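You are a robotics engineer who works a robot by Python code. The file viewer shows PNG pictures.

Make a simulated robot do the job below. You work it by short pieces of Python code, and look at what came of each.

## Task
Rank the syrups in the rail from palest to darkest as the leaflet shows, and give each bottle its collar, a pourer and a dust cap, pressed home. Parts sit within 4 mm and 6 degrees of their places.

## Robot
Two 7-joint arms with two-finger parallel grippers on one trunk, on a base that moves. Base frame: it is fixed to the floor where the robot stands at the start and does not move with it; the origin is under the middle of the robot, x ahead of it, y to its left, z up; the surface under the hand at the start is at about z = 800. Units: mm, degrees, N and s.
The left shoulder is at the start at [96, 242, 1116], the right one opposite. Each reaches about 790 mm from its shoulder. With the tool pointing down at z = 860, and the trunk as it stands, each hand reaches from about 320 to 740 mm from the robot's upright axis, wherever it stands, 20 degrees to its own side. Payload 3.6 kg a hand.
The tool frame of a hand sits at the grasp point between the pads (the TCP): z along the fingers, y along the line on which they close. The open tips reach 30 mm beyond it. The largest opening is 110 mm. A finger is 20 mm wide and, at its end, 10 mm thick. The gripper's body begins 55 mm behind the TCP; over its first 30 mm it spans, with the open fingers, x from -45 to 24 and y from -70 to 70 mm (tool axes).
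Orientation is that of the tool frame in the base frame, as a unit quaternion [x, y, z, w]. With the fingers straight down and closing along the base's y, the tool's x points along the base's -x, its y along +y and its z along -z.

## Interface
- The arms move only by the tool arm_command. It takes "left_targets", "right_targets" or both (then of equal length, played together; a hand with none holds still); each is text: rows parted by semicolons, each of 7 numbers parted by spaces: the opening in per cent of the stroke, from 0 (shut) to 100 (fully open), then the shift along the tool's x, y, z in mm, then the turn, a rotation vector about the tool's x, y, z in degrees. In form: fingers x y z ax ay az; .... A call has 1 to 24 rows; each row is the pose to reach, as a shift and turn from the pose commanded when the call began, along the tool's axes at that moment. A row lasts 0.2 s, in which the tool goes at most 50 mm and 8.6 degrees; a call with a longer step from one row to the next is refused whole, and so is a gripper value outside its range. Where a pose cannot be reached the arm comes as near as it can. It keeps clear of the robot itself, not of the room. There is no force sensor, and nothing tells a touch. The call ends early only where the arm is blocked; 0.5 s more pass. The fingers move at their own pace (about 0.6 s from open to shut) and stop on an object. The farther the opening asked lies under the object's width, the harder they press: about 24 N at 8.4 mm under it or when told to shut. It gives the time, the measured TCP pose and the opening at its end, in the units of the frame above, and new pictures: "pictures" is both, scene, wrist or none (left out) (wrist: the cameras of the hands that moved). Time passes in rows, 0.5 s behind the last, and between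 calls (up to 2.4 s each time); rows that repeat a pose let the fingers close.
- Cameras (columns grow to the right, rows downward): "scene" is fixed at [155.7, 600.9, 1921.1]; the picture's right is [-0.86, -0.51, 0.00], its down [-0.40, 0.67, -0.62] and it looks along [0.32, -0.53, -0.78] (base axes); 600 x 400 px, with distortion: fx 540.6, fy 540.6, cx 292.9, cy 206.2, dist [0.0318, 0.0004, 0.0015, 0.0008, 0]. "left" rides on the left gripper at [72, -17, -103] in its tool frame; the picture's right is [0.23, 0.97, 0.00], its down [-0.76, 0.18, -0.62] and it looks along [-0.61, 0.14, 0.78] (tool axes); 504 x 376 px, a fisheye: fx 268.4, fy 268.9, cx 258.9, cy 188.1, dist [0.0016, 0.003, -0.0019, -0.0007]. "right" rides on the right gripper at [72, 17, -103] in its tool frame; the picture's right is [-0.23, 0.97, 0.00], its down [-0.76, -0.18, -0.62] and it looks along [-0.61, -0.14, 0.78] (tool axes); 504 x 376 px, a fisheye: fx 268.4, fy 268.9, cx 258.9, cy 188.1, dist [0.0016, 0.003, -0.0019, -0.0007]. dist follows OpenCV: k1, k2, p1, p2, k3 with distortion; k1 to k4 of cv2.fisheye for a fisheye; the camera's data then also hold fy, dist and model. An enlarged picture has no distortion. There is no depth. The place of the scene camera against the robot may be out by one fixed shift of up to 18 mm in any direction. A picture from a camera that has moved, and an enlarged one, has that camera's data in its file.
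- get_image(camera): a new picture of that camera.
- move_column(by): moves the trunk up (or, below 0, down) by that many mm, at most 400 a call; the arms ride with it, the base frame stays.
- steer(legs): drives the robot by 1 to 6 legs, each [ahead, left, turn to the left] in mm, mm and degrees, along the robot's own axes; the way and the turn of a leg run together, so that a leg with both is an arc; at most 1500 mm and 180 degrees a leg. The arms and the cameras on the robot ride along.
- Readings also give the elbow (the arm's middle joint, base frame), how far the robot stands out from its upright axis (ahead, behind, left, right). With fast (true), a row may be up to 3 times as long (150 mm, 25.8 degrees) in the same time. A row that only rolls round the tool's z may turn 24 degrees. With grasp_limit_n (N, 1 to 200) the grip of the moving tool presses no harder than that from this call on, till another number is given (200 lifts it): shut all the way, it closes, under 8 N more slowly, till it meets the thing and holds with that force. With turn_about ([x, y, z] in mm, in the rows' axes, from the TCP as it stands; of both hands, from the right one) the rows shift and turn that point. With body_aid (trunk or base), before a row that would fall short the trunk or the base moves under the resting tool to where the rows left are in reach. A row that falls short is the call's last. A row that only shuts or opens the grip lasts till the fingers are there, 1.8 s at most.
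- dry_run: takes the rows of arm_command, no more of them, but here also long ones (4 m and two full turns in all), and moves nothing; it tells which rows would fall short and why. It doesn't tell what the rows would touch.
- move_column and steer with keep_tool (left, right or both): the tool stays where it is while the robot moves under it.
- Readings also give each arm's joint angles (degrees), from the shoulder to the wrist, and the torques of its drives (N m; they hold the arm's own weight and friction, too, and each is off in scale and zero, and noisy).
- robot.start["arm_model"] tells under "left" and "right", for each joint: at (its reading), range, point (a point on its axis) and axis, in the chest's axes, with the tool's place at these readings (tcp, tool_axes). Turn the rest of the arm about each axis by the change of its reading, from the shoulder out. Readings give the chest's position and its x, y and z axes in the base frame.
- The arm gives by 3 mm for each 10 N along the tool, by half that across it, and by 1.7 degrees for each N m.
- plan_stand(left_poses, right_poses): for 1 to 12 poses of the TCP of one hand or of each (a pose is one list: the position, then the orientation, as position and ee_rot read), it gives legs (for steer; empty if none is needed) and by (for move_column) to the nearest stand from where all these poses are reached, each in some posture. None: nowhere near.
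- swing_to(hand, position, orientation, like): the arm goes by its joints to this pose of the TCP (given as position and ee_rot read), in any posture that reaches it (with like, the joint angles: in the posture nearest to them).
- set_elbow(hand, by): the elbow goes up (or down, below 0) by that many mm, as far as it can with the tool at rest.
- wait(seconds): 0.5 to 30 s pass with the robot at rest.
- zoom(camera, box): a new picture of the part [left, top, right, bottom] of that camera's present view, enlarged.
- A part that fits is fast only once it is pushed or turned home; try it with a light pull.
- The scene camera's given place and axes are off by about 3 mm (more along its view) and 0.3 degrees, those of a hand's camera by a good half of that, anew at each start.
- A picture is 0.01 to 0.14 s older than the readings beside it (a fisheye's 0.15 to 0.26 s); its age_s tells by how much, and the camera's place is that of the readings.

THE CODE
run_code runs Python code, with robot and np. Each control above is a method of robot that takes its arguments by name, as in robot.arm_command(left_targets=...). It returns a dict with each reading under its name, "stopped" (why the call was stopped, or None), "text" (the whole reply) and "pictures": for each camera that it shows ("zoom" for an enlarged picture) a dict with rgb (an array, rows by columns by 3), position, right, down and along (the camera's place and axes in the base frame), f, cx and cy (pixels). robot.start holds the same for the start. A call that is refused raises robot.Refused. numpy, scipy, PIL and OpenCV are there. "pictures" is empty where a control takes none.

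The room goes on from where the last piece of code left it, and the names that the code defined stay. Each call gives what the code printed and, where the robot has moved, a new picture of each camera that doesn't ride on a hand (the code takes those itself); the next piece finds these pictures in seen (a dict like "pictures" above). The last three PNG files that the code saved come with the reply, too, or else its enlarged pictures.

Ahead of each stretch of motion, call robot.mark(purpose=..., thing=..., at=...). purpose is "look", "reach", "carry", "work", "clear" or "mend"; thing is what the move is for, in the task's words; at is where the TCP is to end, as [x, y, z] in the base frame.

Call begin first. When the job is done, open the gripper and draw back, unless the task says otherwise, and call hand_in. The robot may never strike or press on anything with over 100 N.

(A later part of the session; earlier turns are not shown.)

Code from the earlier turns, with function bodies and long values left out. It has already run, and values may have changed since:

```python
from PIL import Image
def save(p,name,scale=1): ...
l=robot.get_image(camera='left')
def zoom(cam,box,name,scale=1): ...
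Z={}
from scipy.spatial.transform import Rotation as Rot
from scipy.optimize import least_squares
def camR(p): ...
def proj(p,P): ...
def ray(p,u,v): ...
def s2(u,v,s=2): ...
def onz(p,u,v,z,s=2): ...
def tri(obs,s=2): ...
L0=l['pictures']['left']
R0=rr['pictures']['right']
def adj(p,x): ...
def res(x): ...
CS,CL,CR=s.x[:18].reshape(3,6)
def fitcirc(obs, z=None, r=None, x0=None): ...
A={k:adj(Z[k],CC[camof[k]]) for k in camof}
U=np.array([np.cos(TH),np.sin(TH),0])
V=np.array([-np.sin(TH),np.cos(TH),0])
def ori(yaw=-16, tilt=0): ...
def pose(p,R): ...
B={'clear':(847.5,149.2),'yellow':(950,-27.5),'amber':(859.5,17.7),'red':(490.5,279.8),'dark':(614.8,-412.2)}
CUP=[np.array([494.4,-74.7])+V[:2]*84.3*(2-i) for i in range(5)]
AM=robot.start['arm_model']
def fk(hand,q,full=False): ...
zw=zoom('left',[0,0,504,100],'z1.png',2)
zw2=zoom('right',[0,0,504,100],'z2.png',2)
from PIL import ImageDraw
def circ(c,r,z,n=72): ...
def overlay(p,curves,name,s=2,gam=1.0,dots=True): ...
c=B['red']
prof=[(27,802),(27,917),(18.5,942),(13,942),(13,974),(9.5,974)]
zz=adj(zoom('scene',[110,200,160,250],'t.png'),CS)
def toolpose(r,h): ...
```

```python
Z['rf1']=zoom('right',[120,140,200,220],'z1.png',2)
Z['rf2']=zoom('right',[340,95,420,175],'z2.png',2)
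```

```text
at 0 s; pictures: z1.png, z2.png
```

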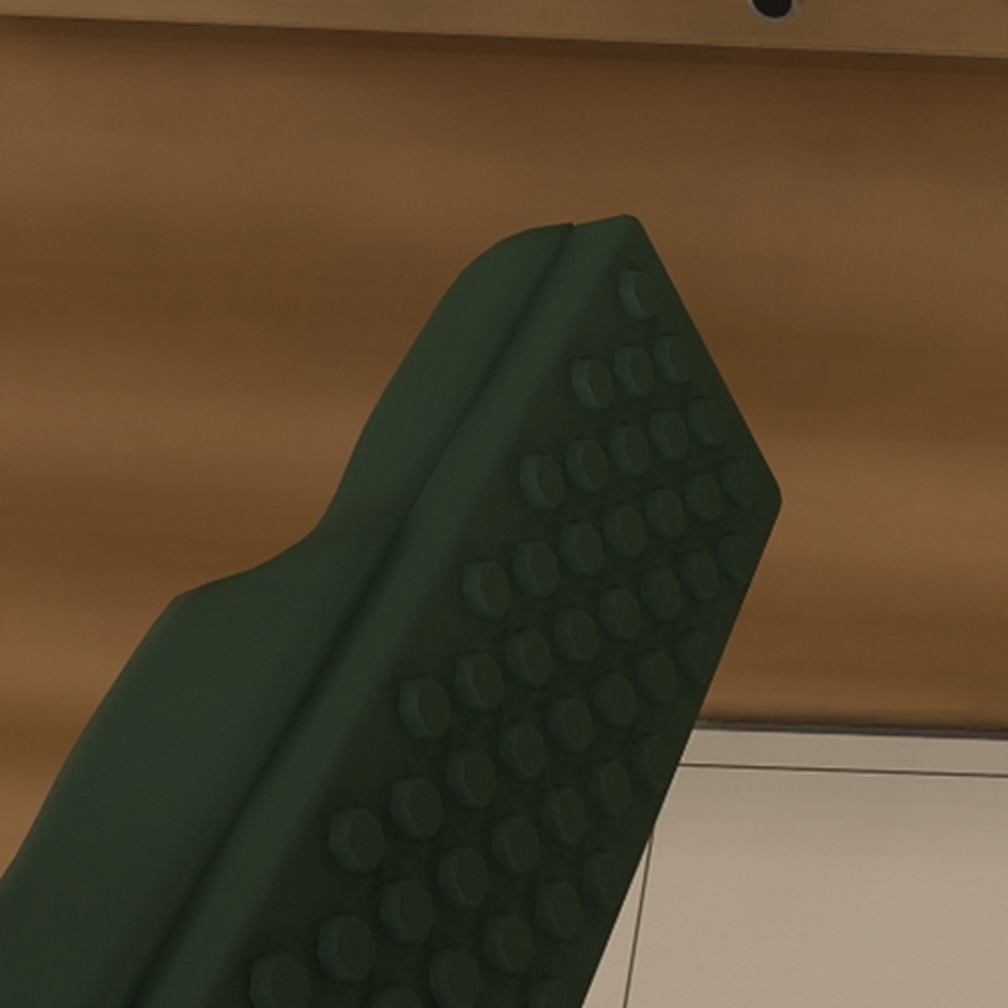

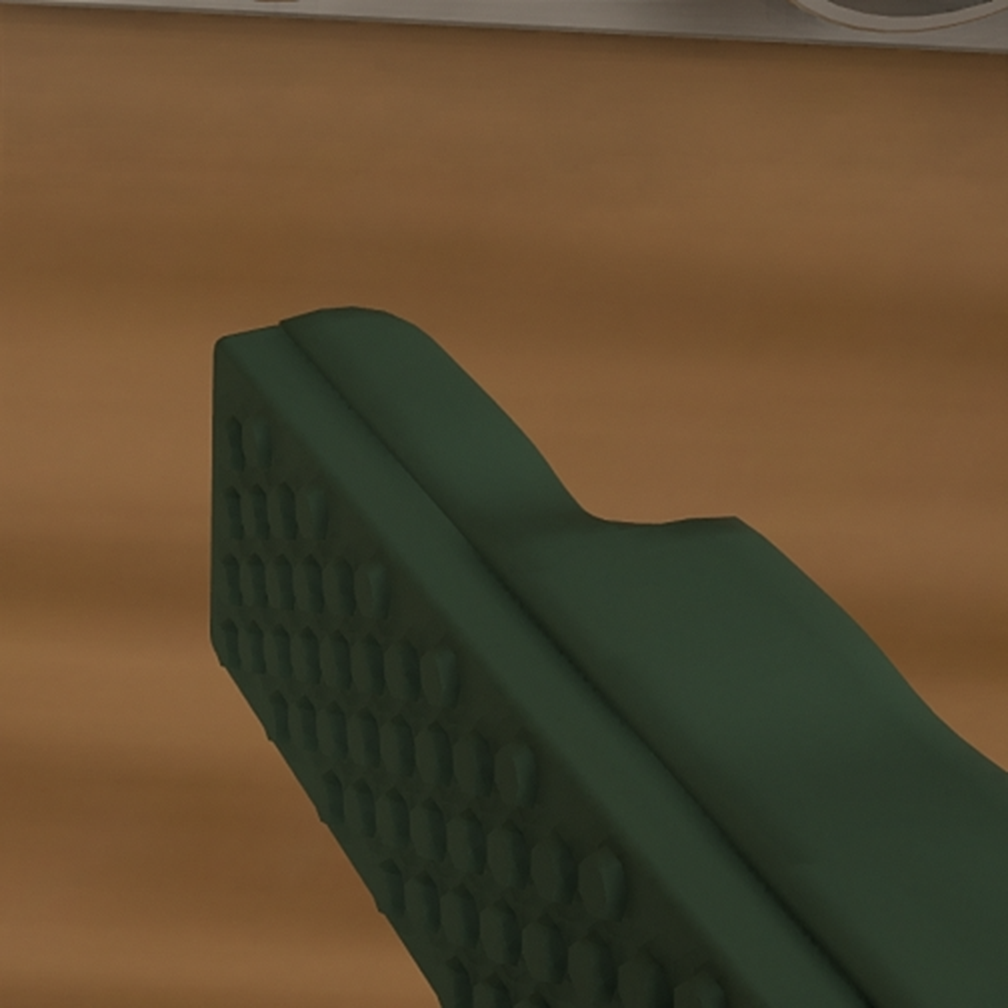

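```python
for h,items in(('left',[('lf1',629,318),('lf1',633,648),('lf2',374,209),('lf2',224,493)]),('right',[('rf1',636,213),('rf1',783,497),('rf2',215,341),('rf2',210,648)])):
    P,R=toolpose(robot.start,h)
    for k,u,v in items:
        p=Z[k]; o=R.inv().apply(p['position']-P); d=R.inv().apply(ray(p,*s2(u,v)))
        print(h,k,o+d*(30-o[2])/d[2])
def ik(hand,Pc,Tc,q0,w=0.0):
    rg=np.array(AM[hand]['range'])
    def f(q):
        P,T=fk(hand,q); return np.r_[P-Pc,3*np.degrees(Rot.from_matrix(T@Tc.T).as_rotvec()),0.02*(q-q0)]
    s=least_squares(f,np.clip(q0,rg[:,0]+3,rg[:,1]-3),bounds=(rg[:,0]+2,rg[:,1]-2)); return s.x,np.linalg.norm(s.fun[:6])
def emul(stand,p,R):
    # pose as seen from another stand (x,y,heading), expressed for the start stand
    Rz=Rot.from_euler('z',stand[2],degrees=True)
    return Rz.inv().apply(np.array(p)-[stand[0],stand[1],0])+[3,-.8,0],Rz.inv()*R
def rowstr(g,P0,R0,p,R):
    d=R0.inv().apply(np.array(p)-P0); a=np.degrees((R0.inv()*R).as_rotvec())
    return ' '.join(f'{x:.2f}' for x in [g,*d,*a])
def dry(hand,poses,stand=None,cur=None):
    P0,R0=toolpose(cur or robot.start,hand)
    if stand is not None: poses=[emul(stand,p,R) for p,R in poses]
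    return robot.dry_run(**{hand+'_targets':'; '.join(rowstr(100,P0,R0,p,R) for p,R in poses)})['text']
def uv(u,v,z=0): return U*u+V*v+np.array([0,0,z])
for bu,bv,hd,tilt in ((130,40,-16,35),(130,40,-26,30),(130,80,-31,25),(130,120,-36,25),(130,0,-36,25),(130,-60,-36,25),(130,140,-26,30)):
    stand=(*uv(bu,bv)[:2],hd)
    print((bu,bv,hd,tilt),dry('left',[([*B['yellow'],1010],ori(-16,tilt)),([*B['yellow'],968],ori(-16,tilt))],stand)[:200])
    print('    ',dry('left',[([*CUP[1],1020],ori(-16,tilt)),([*CUP[1],975],ori(-16,tilt)),([*CUP[0],1020],ori(-16,tilt)),([*CUP[0],975],ori(-16,tilt))],stand)[:200])
```

```text
left lf1 [  7.28 -56.55  30.  ]
left lf1 [-12.35 -56.48  30.  ]
left lf2 [ 7.44 54.58 30.  ]
left lf2 [-12.01  54.58  30.  ]
right rf1 [  6.95 -52.98  30.  ]
right rf1 [-12.26 -53.03  30.  ]
right rf2 [ 7.43 57.73 30.  ]
right rf2 [-11.91  57.74  30.  ]
(130, 40, -16, 35) every row is in reach
     left hand would fall short: row 1, 2, 3, 4 (row 1: joint 4 at its end (1 is at the shoulder); short by 16.0 mm and 4.0 degrees; the last pose is in reach with the trunk moved by 150.0 mm; with body_ai
(130, 40, -26, 30) every row is in reach
     left hand would fall short: row 1, 2, 3, 4 (row 1: joint 4 at its end (1 is at the shoulder); short by 42.0 mm and 7.0 degrees; the last pose is in reach with the trunk moved by 200.0 mm; with body_ai
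(130, 80, -31, 25) every row is in reach
     left hand would fall short: row 1, 2, 3, 4 (row 1: joint 4 at its end (1 is at the shoulder); short by 30.0 mm and 5.0 degrees; the last pose is in reach with the trunk moved by -200.0 mm; with body_a
(130, 120, -36, 25) every row is in reach
     left hand would fall short: row 1, 2, 3, 4 (row 1: joint 4 at its end (1 is at the shoulder); short by 23.0 mm and 4.0 degrees; the last pose is in reach with the trunk moved by -200.0 mm; with body_a
(130, 0, -36, 25) every row is in reach
     left hand would fall short: row 1, 2, 3, 4 (row 1: joint 4 at its end (1 is at the shoulder); short by 103.0 mm and 12.0 degrees; the last pose is in reach with the trunk moved by -200.0 mm; with body
(130, -60, -36, 25) every row is in reach
     left hand would fall short: row 1, 2, 3, 4 (row 1: joint 4 at its end (1 is at the shoulder); short by 142.0 mm and 14.0 degrees; the last pose is in reach with the trunk moved by -200.0 mm; with body
(130, 140, -26, 30) every row is in reach
     left hand would fall short: row 3, 4 (row 3: joint 4 at its end (1 is at the shoulder); short by 73.0 mm and 0.0 degrees; the last pose is in reach with the trunk moved by 150.0 mm; with body_aid the
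at 0 s; pictures: scene
```

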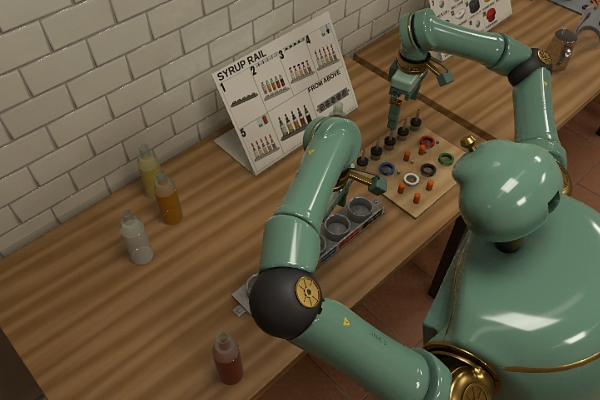

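```python
from scipy.spatial.transform import Slerp
CMD={h:list(toolpose(robot.start,h))+[100.] for h in('left','right')}
LAST=robot.start; LOG=[]
def blend(pts,rad):
    pts=[np.array(p,float) for p in pts]; out=[pts[0]]
    for i in range(1,len(pts)-1):
        a,b,c=pts[i-1:i+2]; r=rad[i-1] if hasattr(rad,'__len__') else rad
        l1=np.linalg.norm(b-a); l2=np.linalg.norm(c-b)
        r1=min(r,l1*(.95 if i==1 else .5)); r2=min(r,l2*(.95 if i==len(pts)-2 else .5))
        p0=b+(a-b)/l1*r1; p2=b+(c-b)/l2*r2
        for t in np.linspace(0,1,16): out.append((1-t)**2*p0+2*t*(1-t)*b+t*t*p2)
    out.append(pts[-1]); return np.array(out)
def plan(hand,wps,R=None,gap=None,rad=40,vmax=42,v0=14,v1=10,acc=13,rw=(0,1),gw=(0,.7),start=None):
    P0,R0,g0=start or CMD[hand]; R=R0 if R is None else R; g1=g0 if gap is None else gap/1.1
    C=blend([P0]+list(wps),rad); s=np.r_[0,np.cumsum(np.linalg.norm(np.diff(C,axis=0),axis=1))]; Lg=max(s[-1],1e-6)
    ang=np.degrees((R0.inv()*R).magnitude()); sl=Slerp([0,1],Rot.concatenate([R0,R]))
    if ang>1: vmax=min(vmax,7.8*Lg*(rw[1]-rw[0])/ang/1.25)
    for n in range(1,200):
        k=np.arange(n); st=np.minimum(vmax,np.minimum(v0+acc*k,v1+acc*(n-1-k)))
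        if st.sum()>=Lg: break
    ss=np.cumsum(st)/st.sum(); out=[]
    for f in ss:
        p=np.array([np.interp(f*Lg,s,C[:,j]) for j in range(3)])
        t=np.clip((f-rw[0])/(rw[1]-rw[0]),0,1); t=.5*t+.5*(3*t*t-2*t**3)
        tg=np.clip((f-gw[0])/(gw[1]-gw[0]),0,1)
        out.append([p,sl(float(np.clip(t,0,1))),g0+(g1-g0)*tg])
    return out
def play(left=None,right=None,show=True,**kw):
    global LAST
    seq={h:list(s) for h,s in(('left',left),('right',right)) if s}
    n=max(len(s) for s in seq.values())
    for s in seq.values(): s+= [s[-1]]*(n-len(s))
    for i in range(0,n,24):
        a={h+'_targets':'; '.join(rowstr(g,CMD[h][0],CMD[h][1],p,R) for p,R,g in s[i:i+24]) for h,s in seq.items()}
        r=robot.arm_command(**a,**kw); LAST=r; LOG.append(r)
        for h,s in seq.items(): CMD[h]=list(s[i:i+24][-1])
        if r['stopped']: print('STOPPED',r['text']); break
    if show:
        for h in seq:
            P,R=toolpose(r,h); print(h,'t',r['time'],'rows',n,'pos',P,'err',P-CMD[h][0],'rot err',np.degrees((R*CMD[h][1].inv()).as_rotvec()),'gap',r[h+'_finger_gap'],'q',r[h+'_joint angles'])
    return r
def resync(h): CMD[h][0],CMD[h][1]=toolpose(LAST,h)
def grip(h,gap): return [[CMD[h][0],CMD[h][1],gap/1.1]]
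def mark(purpose,thing,at): robot.mark(purpose=purpose,thing=thing,at=[round(float(a),1) for a in at])
def P3(c,z): return np.array([c[0],c[1],z],float)
o=ori(-16)
print(dry('right',[(P3(B['dark'],1020),o),(P3(B['dark'],976),o),(P3(B['dark'],1035),o),(P3(CUP[4],1035),o),(P3(CUP[4],980),o)]))
print(dry('left',[(P3(B['red'],1020),o),(P3(B['red'],976),o),(P3(B['red'],1035),o),(P3(CUP[2],1035),o)]))
STAND=(*uv(125,100)[:2],-26); print(STAND)
print(dry('left',[(P3(B['clear'],1030),o),(P3(B['clear'],976),o),(P3(CUP[0],1035),o),(P3(CUP[0],980),o),(P3(B['amber'],1030),o),(P3(B['amber'],976),o),(P3(CUP[2],1035),o),(P3(CUP[2],980),o)],STAND))
for t in (20,24,28): print(t,dry('left',[(P3(B['yellow'],1030),ori(-20,t)),(P3(B['yellow'],976),ori(-20,t)),(P3(CUP[1],1035),ori(-5,t)),(P3(CUP[1],980),ori(-5,t))],STAND))
PARTS={'white':(377,-407.6),'green':(324.9,-527.6),'blue':(450.2,-410.4),'red':(395.6,-563.8),'black':(351.8,-465.2)}
CAPS=[(386.4,-359.3),(337.7,-348.7),(325.7,-407.6),(420.3,-472.7),(394.4,-517.9)]
POUR=[(514.4,-384.9),(498.4,-439.4),(482.6,-494.9),(466.8,-549.4),(451.1,-605.5)]
for yaw in (-16,-61,29,74,-106):
    print(yaw,dry('right',[(P3(c,z),ori(yaw)) for c in (CAPS[1],CAPS[2],PARTS['green'],POUR[4],CAPS[0]) for z in (920,843)],STAND))
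```

```text
every row is in reach
every row is in reach
(np.float64(147.7214475739898), np.float64(61.671500116706994), -26)
every row is in reach
20 left hand would fall short: row 1, 2 (row 1: the arm is stretched; short by 8.0 mm and 0.0 degrees; another posture of the arm reaches the last pose; with body_aid the robot looks for a place from which the rows are in reach)
24 every row is in reach
28 every row is in reach
-16 every row is in reach
-61 every row is in reach
29 every row is in reach
74 every row is in reach
-106 every row is in reach
at 0 s; pictures: scene
```

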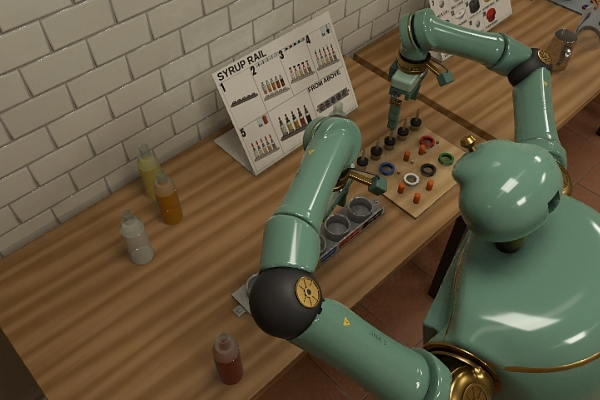

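```python
print(dry('left',[(P3(B['red'],1035),o),(P3(CUP[3],1035),ori(-30)),(P3(CUP[3],980),ori(-30))]))
print(dry('right',[(P3(CUP[i],z),ori(y)) for i,y in ((4,-16),(2,-16),(0,-16)) for z in (1110,975)],STAND))
def snap(h,P,half,name,scale=2,gam=1.0):
    # enlarged picture round the world point P
    p=robot.get_image(camera=h)['pictures'][h]
    if h=='scene': p=adj(p,CS)
    u,v=proj(p,P)[0]; H,W=p['rgb'].shape[:2]
    u=np.clip(u,half,W-half); v=np.clip(v,half,H-half)
    z=robot.zoom(camera=h,box=[int(round(u-half)),int(round(v-half)),int(round(u+half)),int(round(v+half))])['pictures']['zoom']
    z=dict(z); z['hand']=h
    if h!='scene': z['tool']=toolpose(LAST,h); z['cmd']=list(CMD[h])
    else: z=adj(z,CS)
    if name:
        a=np.asarray(z['rgb']).astype(float)/255
        Image.fromarray((255*a**gam).astype(np.uint8)).resize((a.shape[1]*scale,a.shape[0]*scale),Image.LANCZOS).save(name)
    return z
tgt=P3(B['dark'],1022)
mark('reach','dark syrup bottle',P3(B['dark'],976))
play(right=plan('right',[P3(B['dark'],1060),tgt],ori(-16),gap=52,rad=60))
a1=snap('right',P3(B['dark'],960),55,'z1.png',gam=.8)
a2=snap('right',P3(POUR[1],850),70,'z2.png',gam=.8)
save(robot.get_image(camera='right')['pictures']['right'],'z3.png',2)
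```

```text
every row is in reach
right hand would fall short: row 3, 4, 5, 6 (row 3: the arm would meet the other arm; short by 132.0 mm and 0.0 degrees; the last pose is in reach with the trunk moved by -100.0 mm; with body_aid the robot looks for a place from which the rows are in reach)
right t 2.7 rows 8 pos [ 612.7 -412.8 1020.7] err [-2.1 -0.6 -1.3] rot err [ 0.1  -0.13  0.26] gap 51.9 q [110.5, 46.1, -84.6, 58.5, 134.9, -128.2, 74.2]
at 3 s; pictures: scene, z1.png, z2.png, z3.png
```

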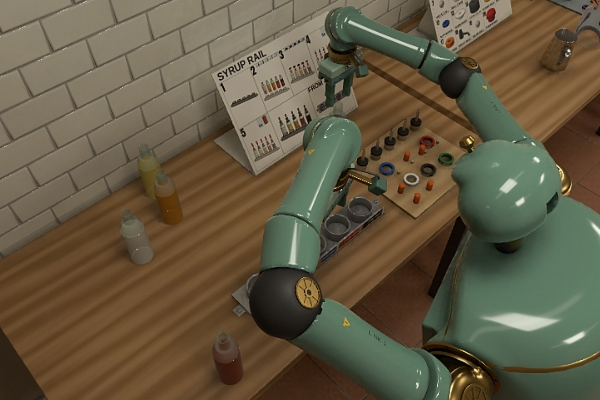

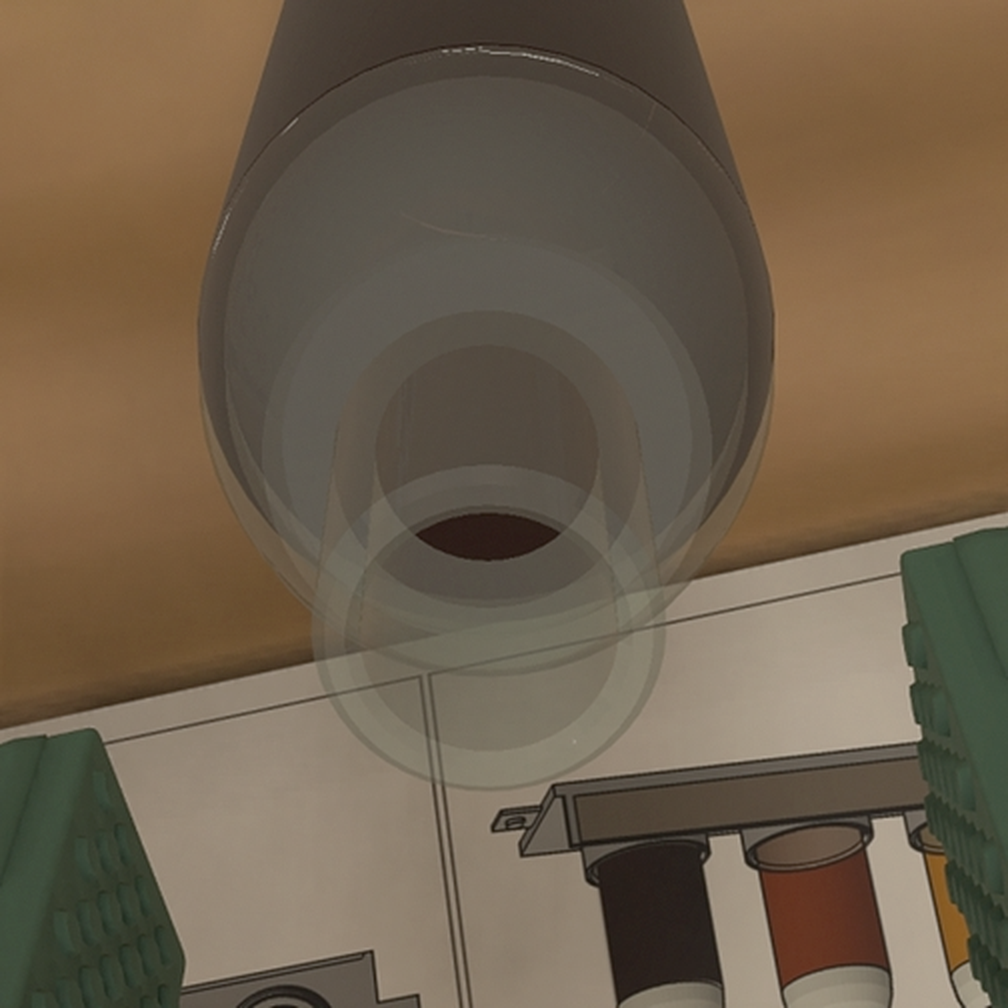

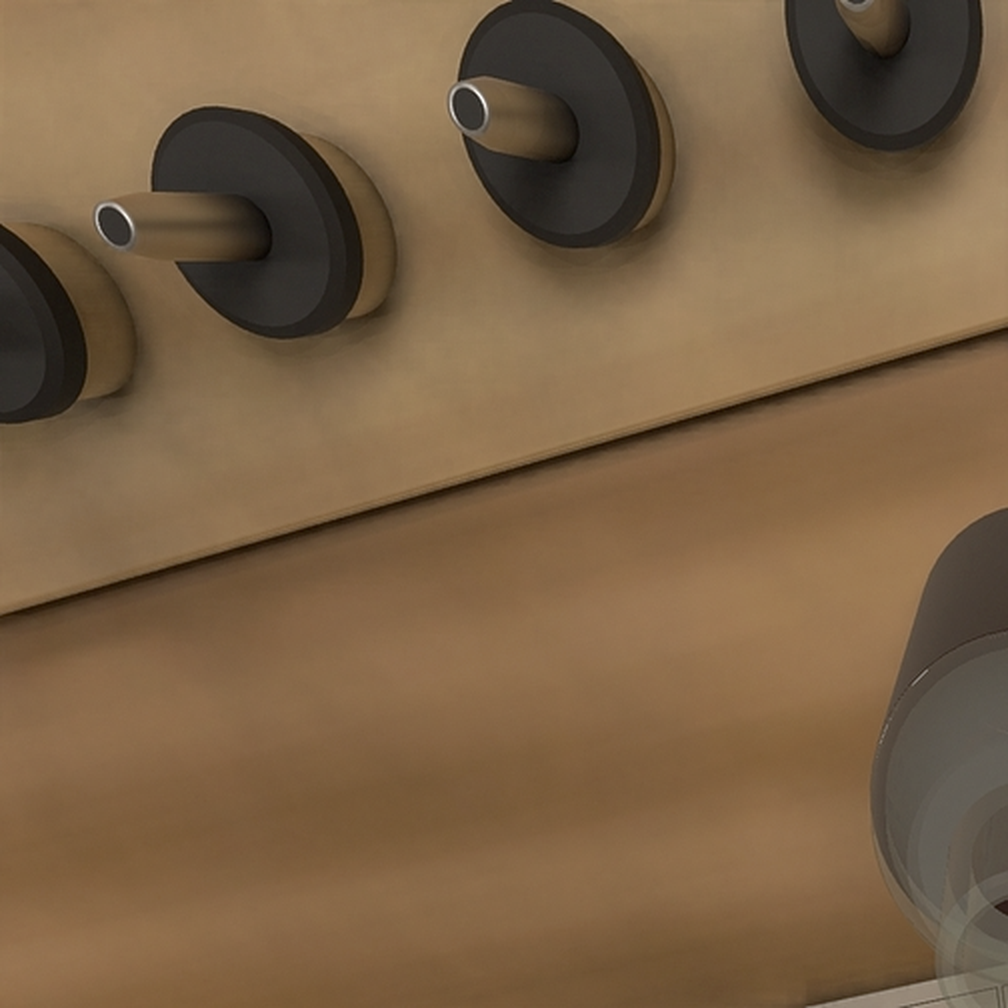

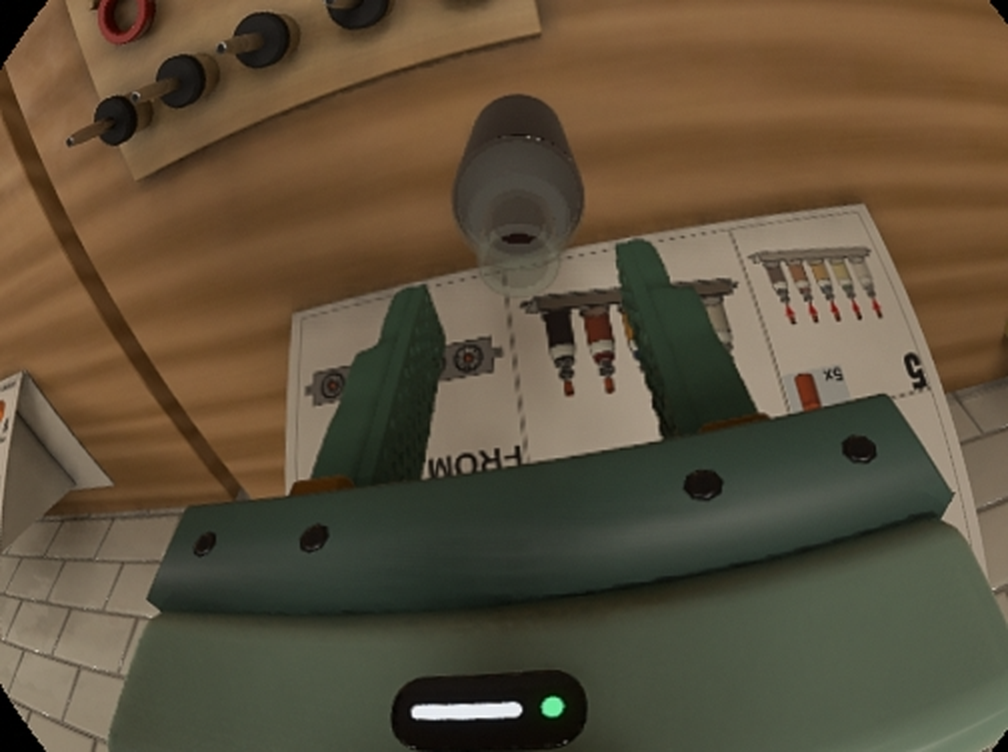

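```python
P,R=toolpose(LAST,'right'); print(R.inv().apply(a1['position']-P)); print(LAST['text'])
print(R.inv().as_matrix()@camR(a1))
Cp=np.array(LAST['chest position']); Ca=np.array(LAST['chest axes']).T
Pf,Tf=fk('right',LAST['right_joint angles']); print('fk',Ca@Pf+Cp)
for z in (972,974,976):
    print(z,'mouth',fitcirc([(a1,[(311,630),(490,464),(666,630),(490,791),(365,745),(615,745)])],z=z))
for z in (940,942,944): print(z,'bore bottom',fitcirc([(a1,[(376,450),(488,344),(600,450),(488,561)])],z=z),'outer',fitcirc([(a1,[(488,310),(340,430),(638,430),(488,606)])],z=z))
for z in (915,917,919): print(z,'liq',fitcirc([(a1,[(198,335),(485,43),(775,325),(488,607),(290,125),(690,128)])],z=z))
print('bore top',fitcirc([(a1,[(488,513),(488,750),(363,630),(616,630)])],z=974))
print(tri([(a2,469,106),(Z['r1'],545,792)]),tri([(a2,115,225),(Z['r1'],408,786)]))
for k,u,v in [(a1,98,728),(a1,186,975),(a1,901,553)]:
    o_=R.inv().apply(k['position']-P); d=R.inv().apply(ray(k,*s2(u,v))); print(o_+d*(30-o_[2])/d[2])
```

```text
[  69.45   16.14 -102.98]
time: 2.7
left_position: [410.1, 37.1, 1129.1]
left_ee_rot: [-0.001, 1.0, 0.0, -0.001]
left_finger_gap: 110.2
left_joint angles: [144.9, 18.6, -100.8, 101.3, 163.2, -105.3, 110.9]
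left_joint torques: [11.93, 1.66, 5.85, -3.17, 0.08, 0.01, -0.04]
left_elbow: [325.5, 314.7, 1316.6]
right_position: [612.7, -412.8, 1020.7]
right_ee_rot: [0.137, 0.991, 0.001, 0.001]
right_finger_gap: 51.9
right_joint angles: [110.5, 46.1, -84.6, 58.5, 134.9, -128.2, 74.2]
right_joint torques: [15.89, -1.07, 7.08, -0.12, 0.0, 0.15, -0.07]
right_elbow: [333.2, -445.2, 1150.9]
right joints allow a turn about the tool's z of: [110.0, -270.0]
trunk travel left (down, up): [-233.0, 530.0]
robot x, y, heading: [3.0, -0.8, 0.1]
stands out: [672.0, 281.0, 373.0, 511.0]
chest position: [78.3, -0.3, 1118.6]
chest axes: [[0.9763, 0.0, -0.2164], [0.0, 1.0, 0.0002], [0.2164, -0.0001, 0.9763]]
[[-0.23 -0.76 -0.61]
 [ 0.97 -0.18 -0.14]
 [ 0.   -0.62  0.78]]
fk [ 612.96 -413.46 1022.  ]
972 mouth (array([ 616.05, -414.37,   13.19,  972.  ]), np.float64(0.10691001661612809))
974 mouth (array([ 615.18, -413.9 ,   13.02,  974.  ]), np.float64(0.1055020515583287))
976 mouth (array([ 614.31, -413.43,   12.85,  976.  ]), np.float64(0.10409164592165787))
940 bore bottom (array([ 615.29, -413.93,    9.54,  940.  ]), np.float64(0.005425311477935679)) outer (array([ 616.  , -414.23,   13.01,  940.  ]), np.float64(0.07524032065150266))
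942 bore bottom (array([ 614.58, -413.55,    9.44,  942.  ]), np.float64(0.005370921052122668)) outer (array([ 615.28, -413.84,   12.87,  942.  ]), np.float64(0.07441422788834906))
944 bore bottom (array([ 613.87, -413.16,    9.33,  944.  ]), np.float64(0.005314319504361009)) outer (array([ 614.56, -413.45,   12.73,  944.  ]), np.float64(0.07358885984392849))
915 liq (array([ 614.99, -413.78,   26.59,  915.  ]), np.float64(0.44765015337236846))
917 liq (array([ 614.36, -413.45,   26.34,  917.  ]), np.float64(0.44335795511430476))
919 liq (array([ 613.74, -413.11,   26.08,  919.  ]), np.float64(0.4390614081168138))
bore top (array([ 615.18, -413.87,    9.35,  974.  ]), np.float64(0.10256544098246856))
(array([ 489.7, -470. ,  876.5]), [26.8, 26.8]) (array([ 472.8, -530.9,  868.8]), [24.6, 24.6])
[  4.87 -25.64  30.  ]
[-15.66 -26.13  30.  ]
[ 5.07 28.1  30.  ]
at 3 s; pictures: none, as the robot has not moved
```

```python
print(a1['position'],a2['position'])
for i in range(2):
    g=robot.get_image(camera='right'); print(g.keys(),g['pictures']['right']['position'])
r=robot.wait(seconds=0.5); print(r['right_position'],r['right_ee_rot'],r['right_joint angles'],r['chest position'],r['time'])
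g=robot.get_image(camera='right')['pictures']['right']; print(g['position']); P,R=toolpose(r,'right'); print(R.inv().apply(g['position']-P))
g=robot.get_image(camera='left')['pictures']['left']; print(g['position']); P,R=toolpose(r,'left'); print(P,R.inv().apply(g['position']-P))
print(tri([(a2,469,106),(Z['r1'],545,792)]),tri([(a2,469,106),(Z['r1'],681,797)]),tri([(a2,115,225),(Z['r1'],545,792)]))
```

```text
[ 550.  -378.6 1123.6] [ 550.  -378.6 1123.6]
dict_keys(['stopped', 'text', 'taken', 'pictures']) [ 550.  -378.6 1123.6]
dict_keys(['stopped', 'text', 'taken', 'pictures']) [ 550.  -378.6 1123.6]
[612.7, -413.0, 1020.8] [0.138, 0.99, 0.001, 0.0] [110.5, 46.1, -84.7, 58.4, 134.9, -128.2, 74.2] [78.3, -0.3, 1118.6] 3.2
[ 550.1 -378.7 1123.7]
[  69.62   16.08 -102.85]
[ 338.5   19.6 1231.6]
[ 410.    37.1 1129.1] [  71.74  -17.36 -102.36]
(array([ 489.7, -470. ,  876.5]), [26.8, 26.8]) (array([ 499.4, -441. ,  881.2]), [1.0, 1.0]) (array([ 483.9, -496.6,  881.9]), [0.9, 0.9])
at 3 s; pictures: scene
```

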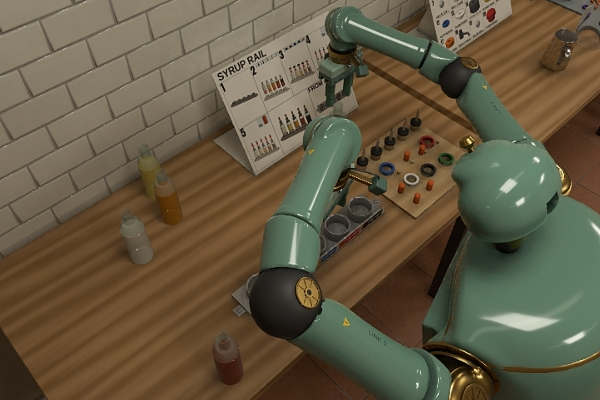

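```python
def mountR(h):
    a=np.radians(13.25)*(1 if h=='right' else -1); t=np.radians(38.57)
    rt=np.array([-np.sin(a),np.cos(a),0]); al=np.array([-np.sin(t)*np.cos(a),-np.sin(t)*np.sin(a),np.cos(t)])
    return np.stack([rt,np.cross(al,rt),al],1)
MP={}
def intool(p,h,pos=None):
    q=dict(p); q['position']=np.array(MP[h] if pos is None else pos,float); q['right'],q['down'],q['along']=mountR(h).T; return q
def inworld(p,h,P,R):
    q=dict(p); q['position']=P+R.apply(MP[h]); q['right'],q['down'],q['along']=(R.as_matrix()@mountR(h)).T; return q
FO={'left':[(Z['lf1'],629,318,1,-1,110.2),(Z['lf1'],633,648,-1,-1,110.2),(Z['lf2'],374,209,1,1,110.2),(Z['lf2'],224,493,-1,1,110.2)],
'right':[(Z['rf1'],636,213,1,-1,110.1),(Z['rf1'],783,497,-1,-1,110.1),(Z['rf2'],215,341,1,1,110.1),(Z['rf2'],210,648,-1,1,110.1),(a1,98,728,1,-1,51.9),(a1,901,553,1,1,51.9)]}
for h in ('right','left'):
    def f(x):
        o=[]
        for p,u,v,sx,sy,g in FO[h]:
            X=onz(intool(p,h,x[:3]),u,v,30); o+=[X[0]-sx*x[4],X[1]-sy*(g/2+x[3])]
        return np.array(o+[(x[3]-.9)*(.1 if h=='right' else 10)])
    s=least_squares(f,[72,17 if h=='right' else -17,-103,.9,9.7]); print(h,s.x,s.fun); MP[h]=s.x[:3]
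def snap(h,P,half,name,scale=2,gam=1.0,cam=None):
    p=robot.get_image(camera=h)['pictures'][h]
    p=adj(p,CS) if h=='scene' else inworld(p,h,CMD[h][0],CMD[h][1])
    u,v=proj(p,P)[0]; H,W=p['rgb'].shape[:2]
    u=np.clip(u,half,W-half); v=np.clip(v,half,H-half)
    z=dict(robot.zoom(camera=h,box=[int(round(u-half)),int(round(v-half)),int(round(u+half)),int(round(v+half))])['pictures']['zoom'])
    z['raw']={k:z[k] for k in('position','right','down','along')}; z['hand']=h
    if h!='scene':
        z['tool']=toolpose(LAST,h); z['cmd']=list(CMD[h]); z=inworld(z,h,CMD[h][0],CMD[h][1])
    else: z=adj(z,CS)
    if name:
        a=np.asarray(z['rgb']).astype(float)/255
        Image.fromarray((255*a**gam).astype(np.uint8)).resize((a.shape[1]*scale,a.shape[0]*scale),Image.LANCZOS).save(name)
    return z
b1=inworld(a1,'right',*CMD['right'][:2])
print(fitcirc([(b1,[(311,630),(490,464),(666,630),(490,791),(365,745),(615,745)])],r=13,z=974))
def fitr(p,pts,r,z0):
    # horizontal circle of known radius: centre x,y,z
    def f(x): return np.array([np.hypot(*(onz(p,u,v,x[2])[:2]-x[:2]))-r for u,v in pts])
    m=np.mean([onz(p,u,v,z0) for u,v in pts],0); s=least_squares(f,m); return s.x,round(float(np.abs(s.fun).max()),2)
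print(fitr(b1,[(311,630),(490,464),(666,630),(490,791),(365,745),(615,745)],13,974),CMD['right'][0])
```

```text
right [  74.53   14.99 -102.9     0.93    9.76] [-0.02  0.04  0.07 -0.09 -0.01 -0.   -0.07 -0.05 -0.06  0.05  0.09  0.05  0.  ]
left [  74.52  -16.64 -103.49    0.9     9.85] [-0.28 -0.06 -0.38  0.07  0.28 -0.04  0.38  0.03 -0.  ]
(array([ 612.88, -413.56,   12.68,  974.  ]), np.float64(0.2358200194943283))
(array([ 612.12, -413.14,  975.62]), 0.1) [ 614.8 -412.2 1022. ]
at 3 s; pictures: none, as the robot has not moved
```

```python
c=np.array([612.4,-413.3])
play(right=plan('right',[P3(c,1004),P3(c,977.5)],rad=12,v0=12,v1=8,vmax=20)+[[P3(c,977.5),ori(-16),0.]])
d0=snap('right',P3(c,950),75,'z1.png',gam=.8)
```

```text
right t 5.4 rows 5 pos [ 612.6 -413.3  978.4] err [0.2 0.  0.9] rot err [-0.11  0.02  0.13] gap 25.8 q [105.2, 47.8, -83.7, 62.1, 129.5, -121.8, 71.9]
at 5 s; pictures: scene, z1.png
```

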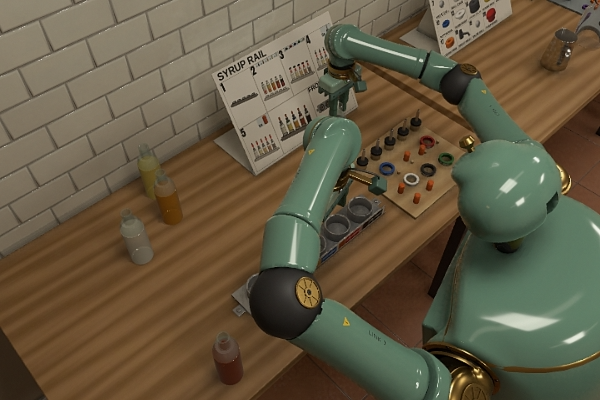

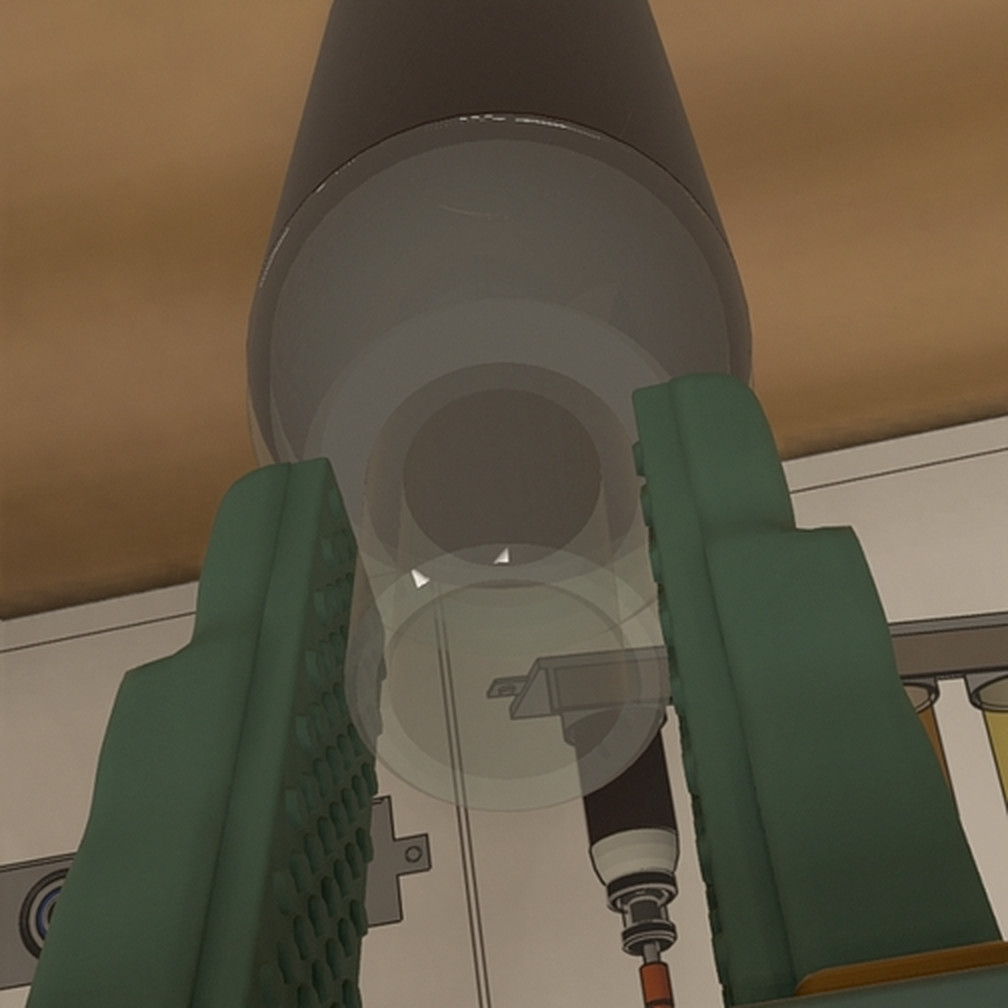

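```python
t=np.array(CUP[4])+[-2.0,0.3]
mark('carry','dark syrup bottle',P3(t,984))
play(right=plan('right',[P3(c,1042),[545,-305,1048],P3(t,1044),P3(t,1027)],rad=[35,70,12],v0=10,v1=8,vmax=40))
d1=snap('right',P3(t,850),62,'z1.png',gam=.8)
d2=snap('right',P3(t,1000),75,'z2.png',gam=.8)
```

```text
right t 8.0 rows 11 pos [ 445.6 -236.3 1025.7] err [-0.33  0.17 -1.3 ] rot err [0.02 0.11 0.13] gap 25.5 q [118.3, 54.7, -90.5, 117.4, 144.8, -119.5, 119.9]
at 8 s; pictures: scene, z1.png, z2.png
```

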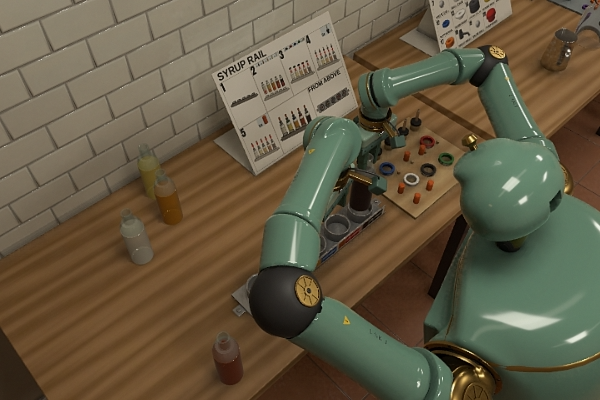

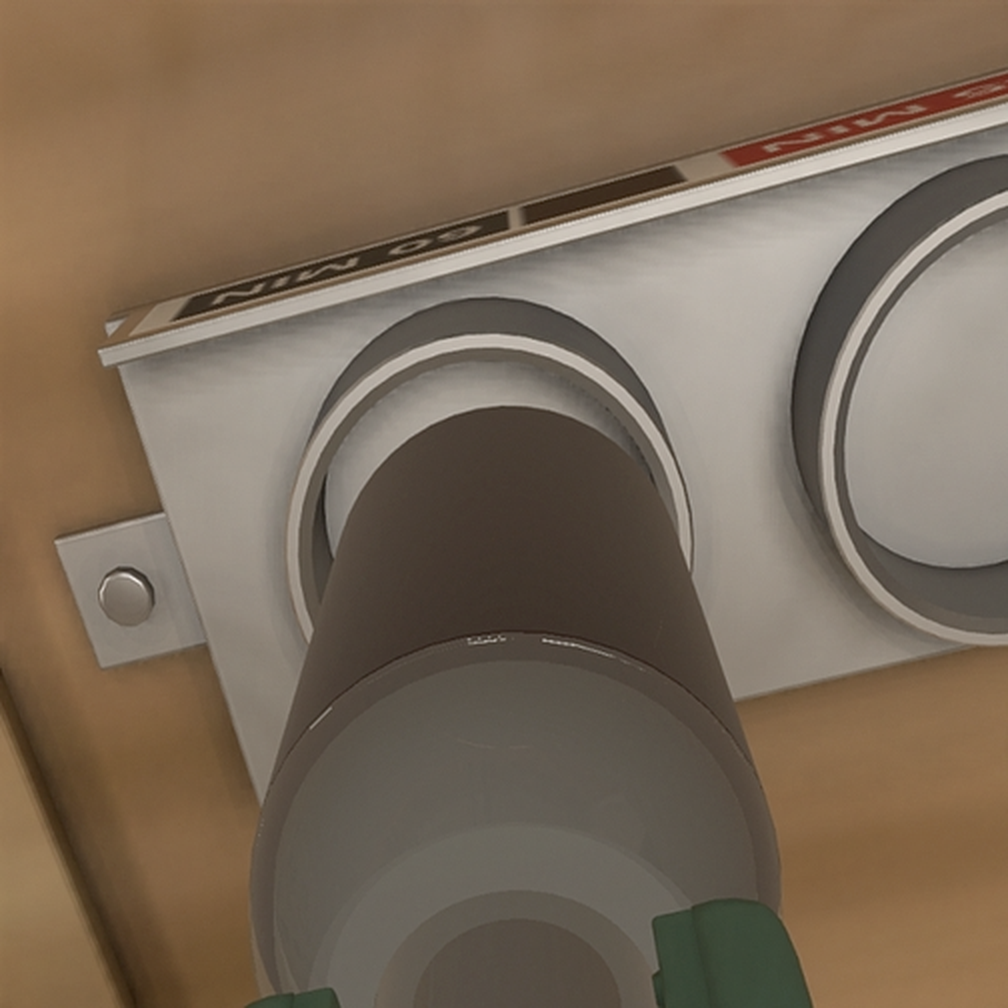

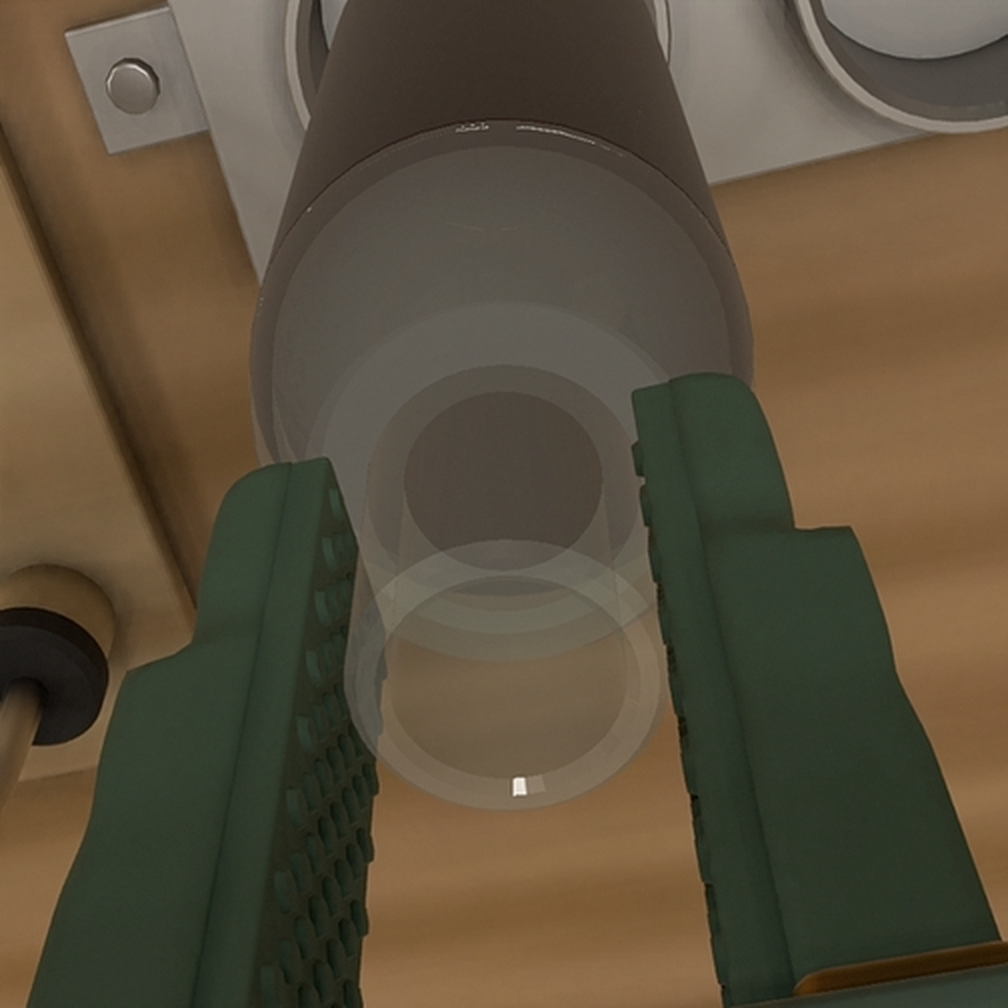

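```python
rim=[(286,560),(303,470),(370,378),(490,334),(600,368),(670,450),(693,550),(305,640)]
foot=[(345,522),(380,463),(440,418),(510,405),(580,422),(635,463)]
print('rim',fitr(d1,rim,32,840),fitcirc([(d1,rim)],z=841))
print('foot',fitr(d1,foot,27,853),fitcirc([(d1,foot)],z=853,r=26.7),fitcirc([(d1,foot)],z=853))
print('mouth',fitr(d2,[(345,675),(503,539),(668,670),(508,810),(395,775),(620,775)],13,1025))
print('mouth0',fitr(d0,[(345,678),(503,543),(668,673),(508,812)],13,975))
print('liq',fitcirc([(d2,[(252,370),(495,119),(753,360),(310,205),(690,205)])],z=967))
print(CMD['right'][0])
```

```text
rim (array([ 446.27, -239.  ,  841.4 ]), 0.21) (array([ 446.37, -239.06,   32.04,  841.  ]), np.float64(0.21466314459845748))
foot (array([ 450.25, -238.34,  846.65]), 0.11) (array([ 448.99, -237.64,   14.86,  853.  ]), np.float64(0.1665633829295956)) (array([ 448.64, -237.52,   26.39,  853.  ]), np.float64(0.10966037240406123))
mouth (array([ 445.8 , -236.34, 1023.38]), 0.29)
mouth0 (array([ 612.85, -413.54,  973.19]), 0.14)
liq (array([ 446.11, -236.3 ,   26.44,  967.  ]), np.float64(0.33297052838680585))
[ 445.93 -236.47 1027.  ]
at 8 s; pictures: none, as the robot has not moved
```

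```python
t2=CMD['right'][0][:2]+[-2.3,-1.5]
play(right=plan('right',[P3(t2,1020),P3(t2,982)],rad=4,v0=6,v1=5,acc=5,vmax=13))
d3=snap('right',P3(t2,850),62,'z1.png',gam=.8)
d4=snap('scene',P3(t2,850),30,'z2.png',gam=.8)
print(LAST['right_joint torques'],LOG[-2]['right_joint torques'])
```

```text
right t 9.7 rows 6 pos [ 444.2 -236.9  986.6] err [0.57 1.07 4.6 ] rot err [-0.02 -0.11  0.13] gap 25.5 q [112.2, 55.8, -90.7, 119.8, 136.6, -114.8, 118.1]
[9.58, -1.52, 6.13, -1.1, 0.28, 0.33, -0.1] [12.66, -1.52, 9.26, -2.39, -0.14, 0.17, -0.09]
at 10 s; pictures: scene, z1.png, z2.png
```

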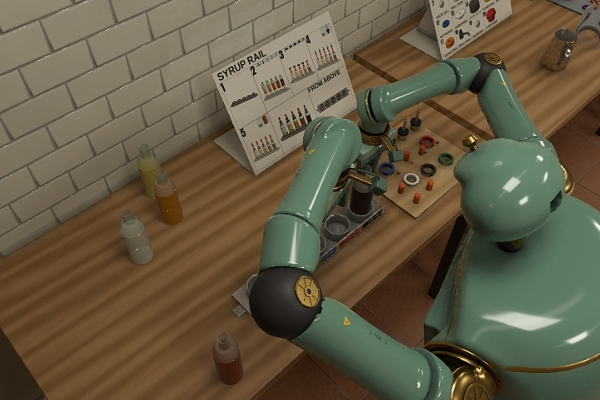

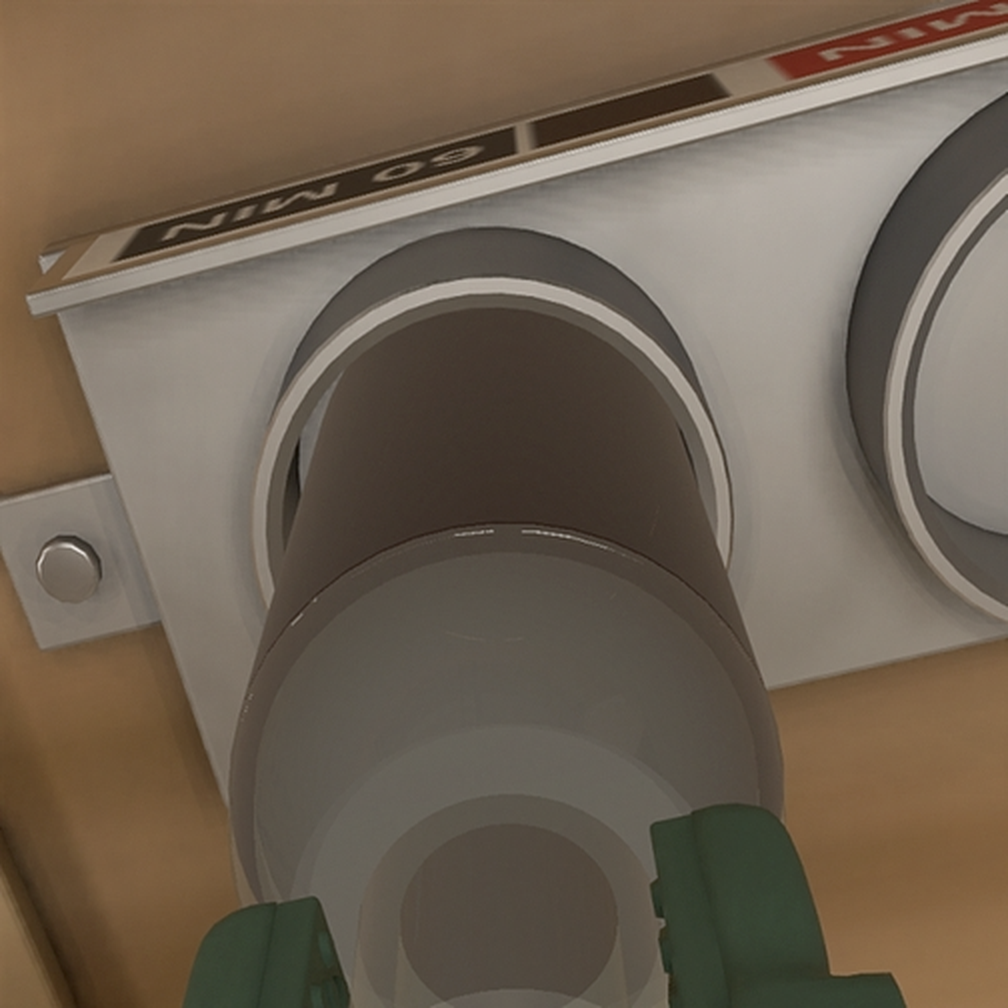

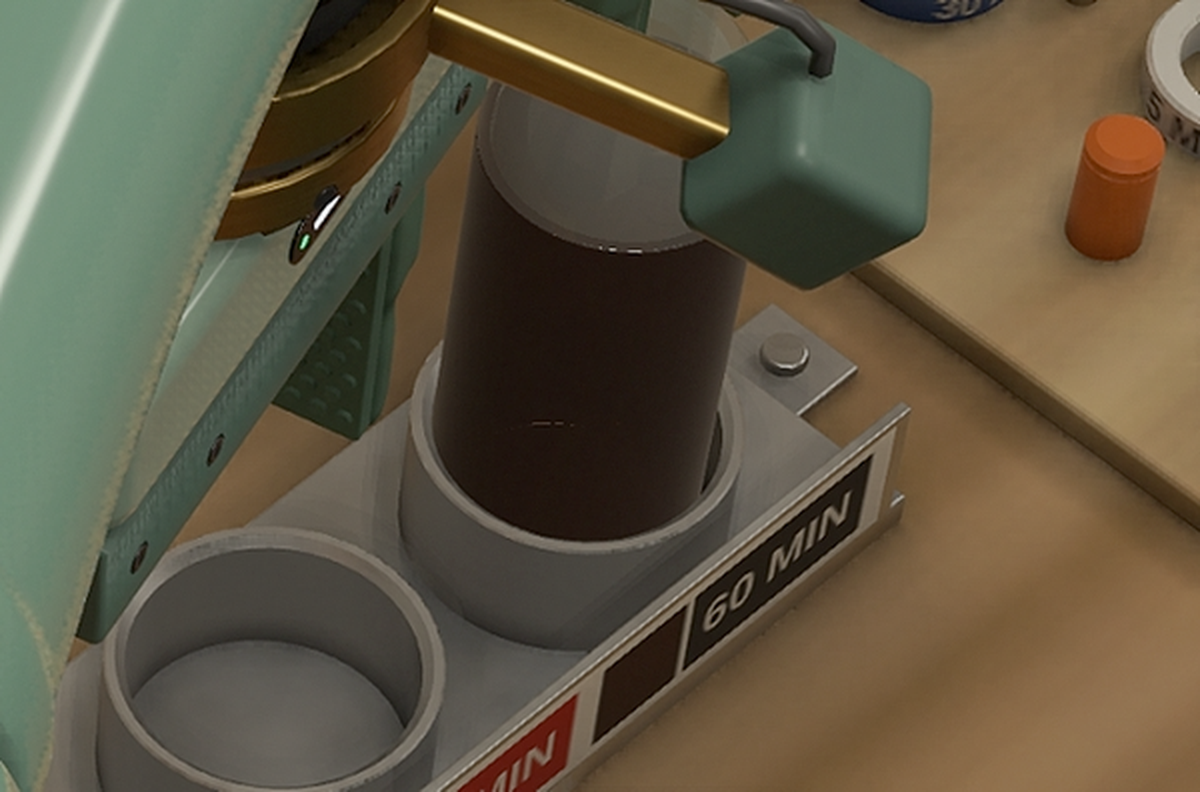

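```python
mark('clear','dark syrup bottle',[400,-400,1060])
rel=[[P3(t2,985),CMD['right'][1],38/1.1],[P3(t2,987),CMD['right'][1],50/1.1]]
play(right=rel+plan('right',[P3(t2,1055),[400,-400,1060]],ori(10),gap=58,rad=35,rw=(.25,1),start=rel[-1]))
c=np.array(B['red'])+[-2.3,0]
mark('reach','red syrup bottle',P3(c,977))
play(left=plan('left',[P3(c,1070),P3(c,1022)],ori(-16),gap=52,rad=70))
e1=snap('left',P3(c,960),55,'z1.png',gam=.8)
```

```text
right t 12.1 rows 10 pos [ 398.  -401.6 1059.9] err [-2.  -1.6 -0.1] rot err [ 0.02 -0.23  0.1 ] gap 57.7 q [122.9, 81.0, -86.9, 116.6, 158.3, -140.6, 82.4]
left t 14.7 rows 10 pos [ 487.7  278.2 1021.9] err [-0.5 -1.6 -0.1] rot err [-0.02 -0.11 -0.1 ] gap 52.1 q [125.1, 55.4, -102.3, 106.8, 141.4, -113.3, 71.5]
at 15 s; pictures: scene, z1.png
```

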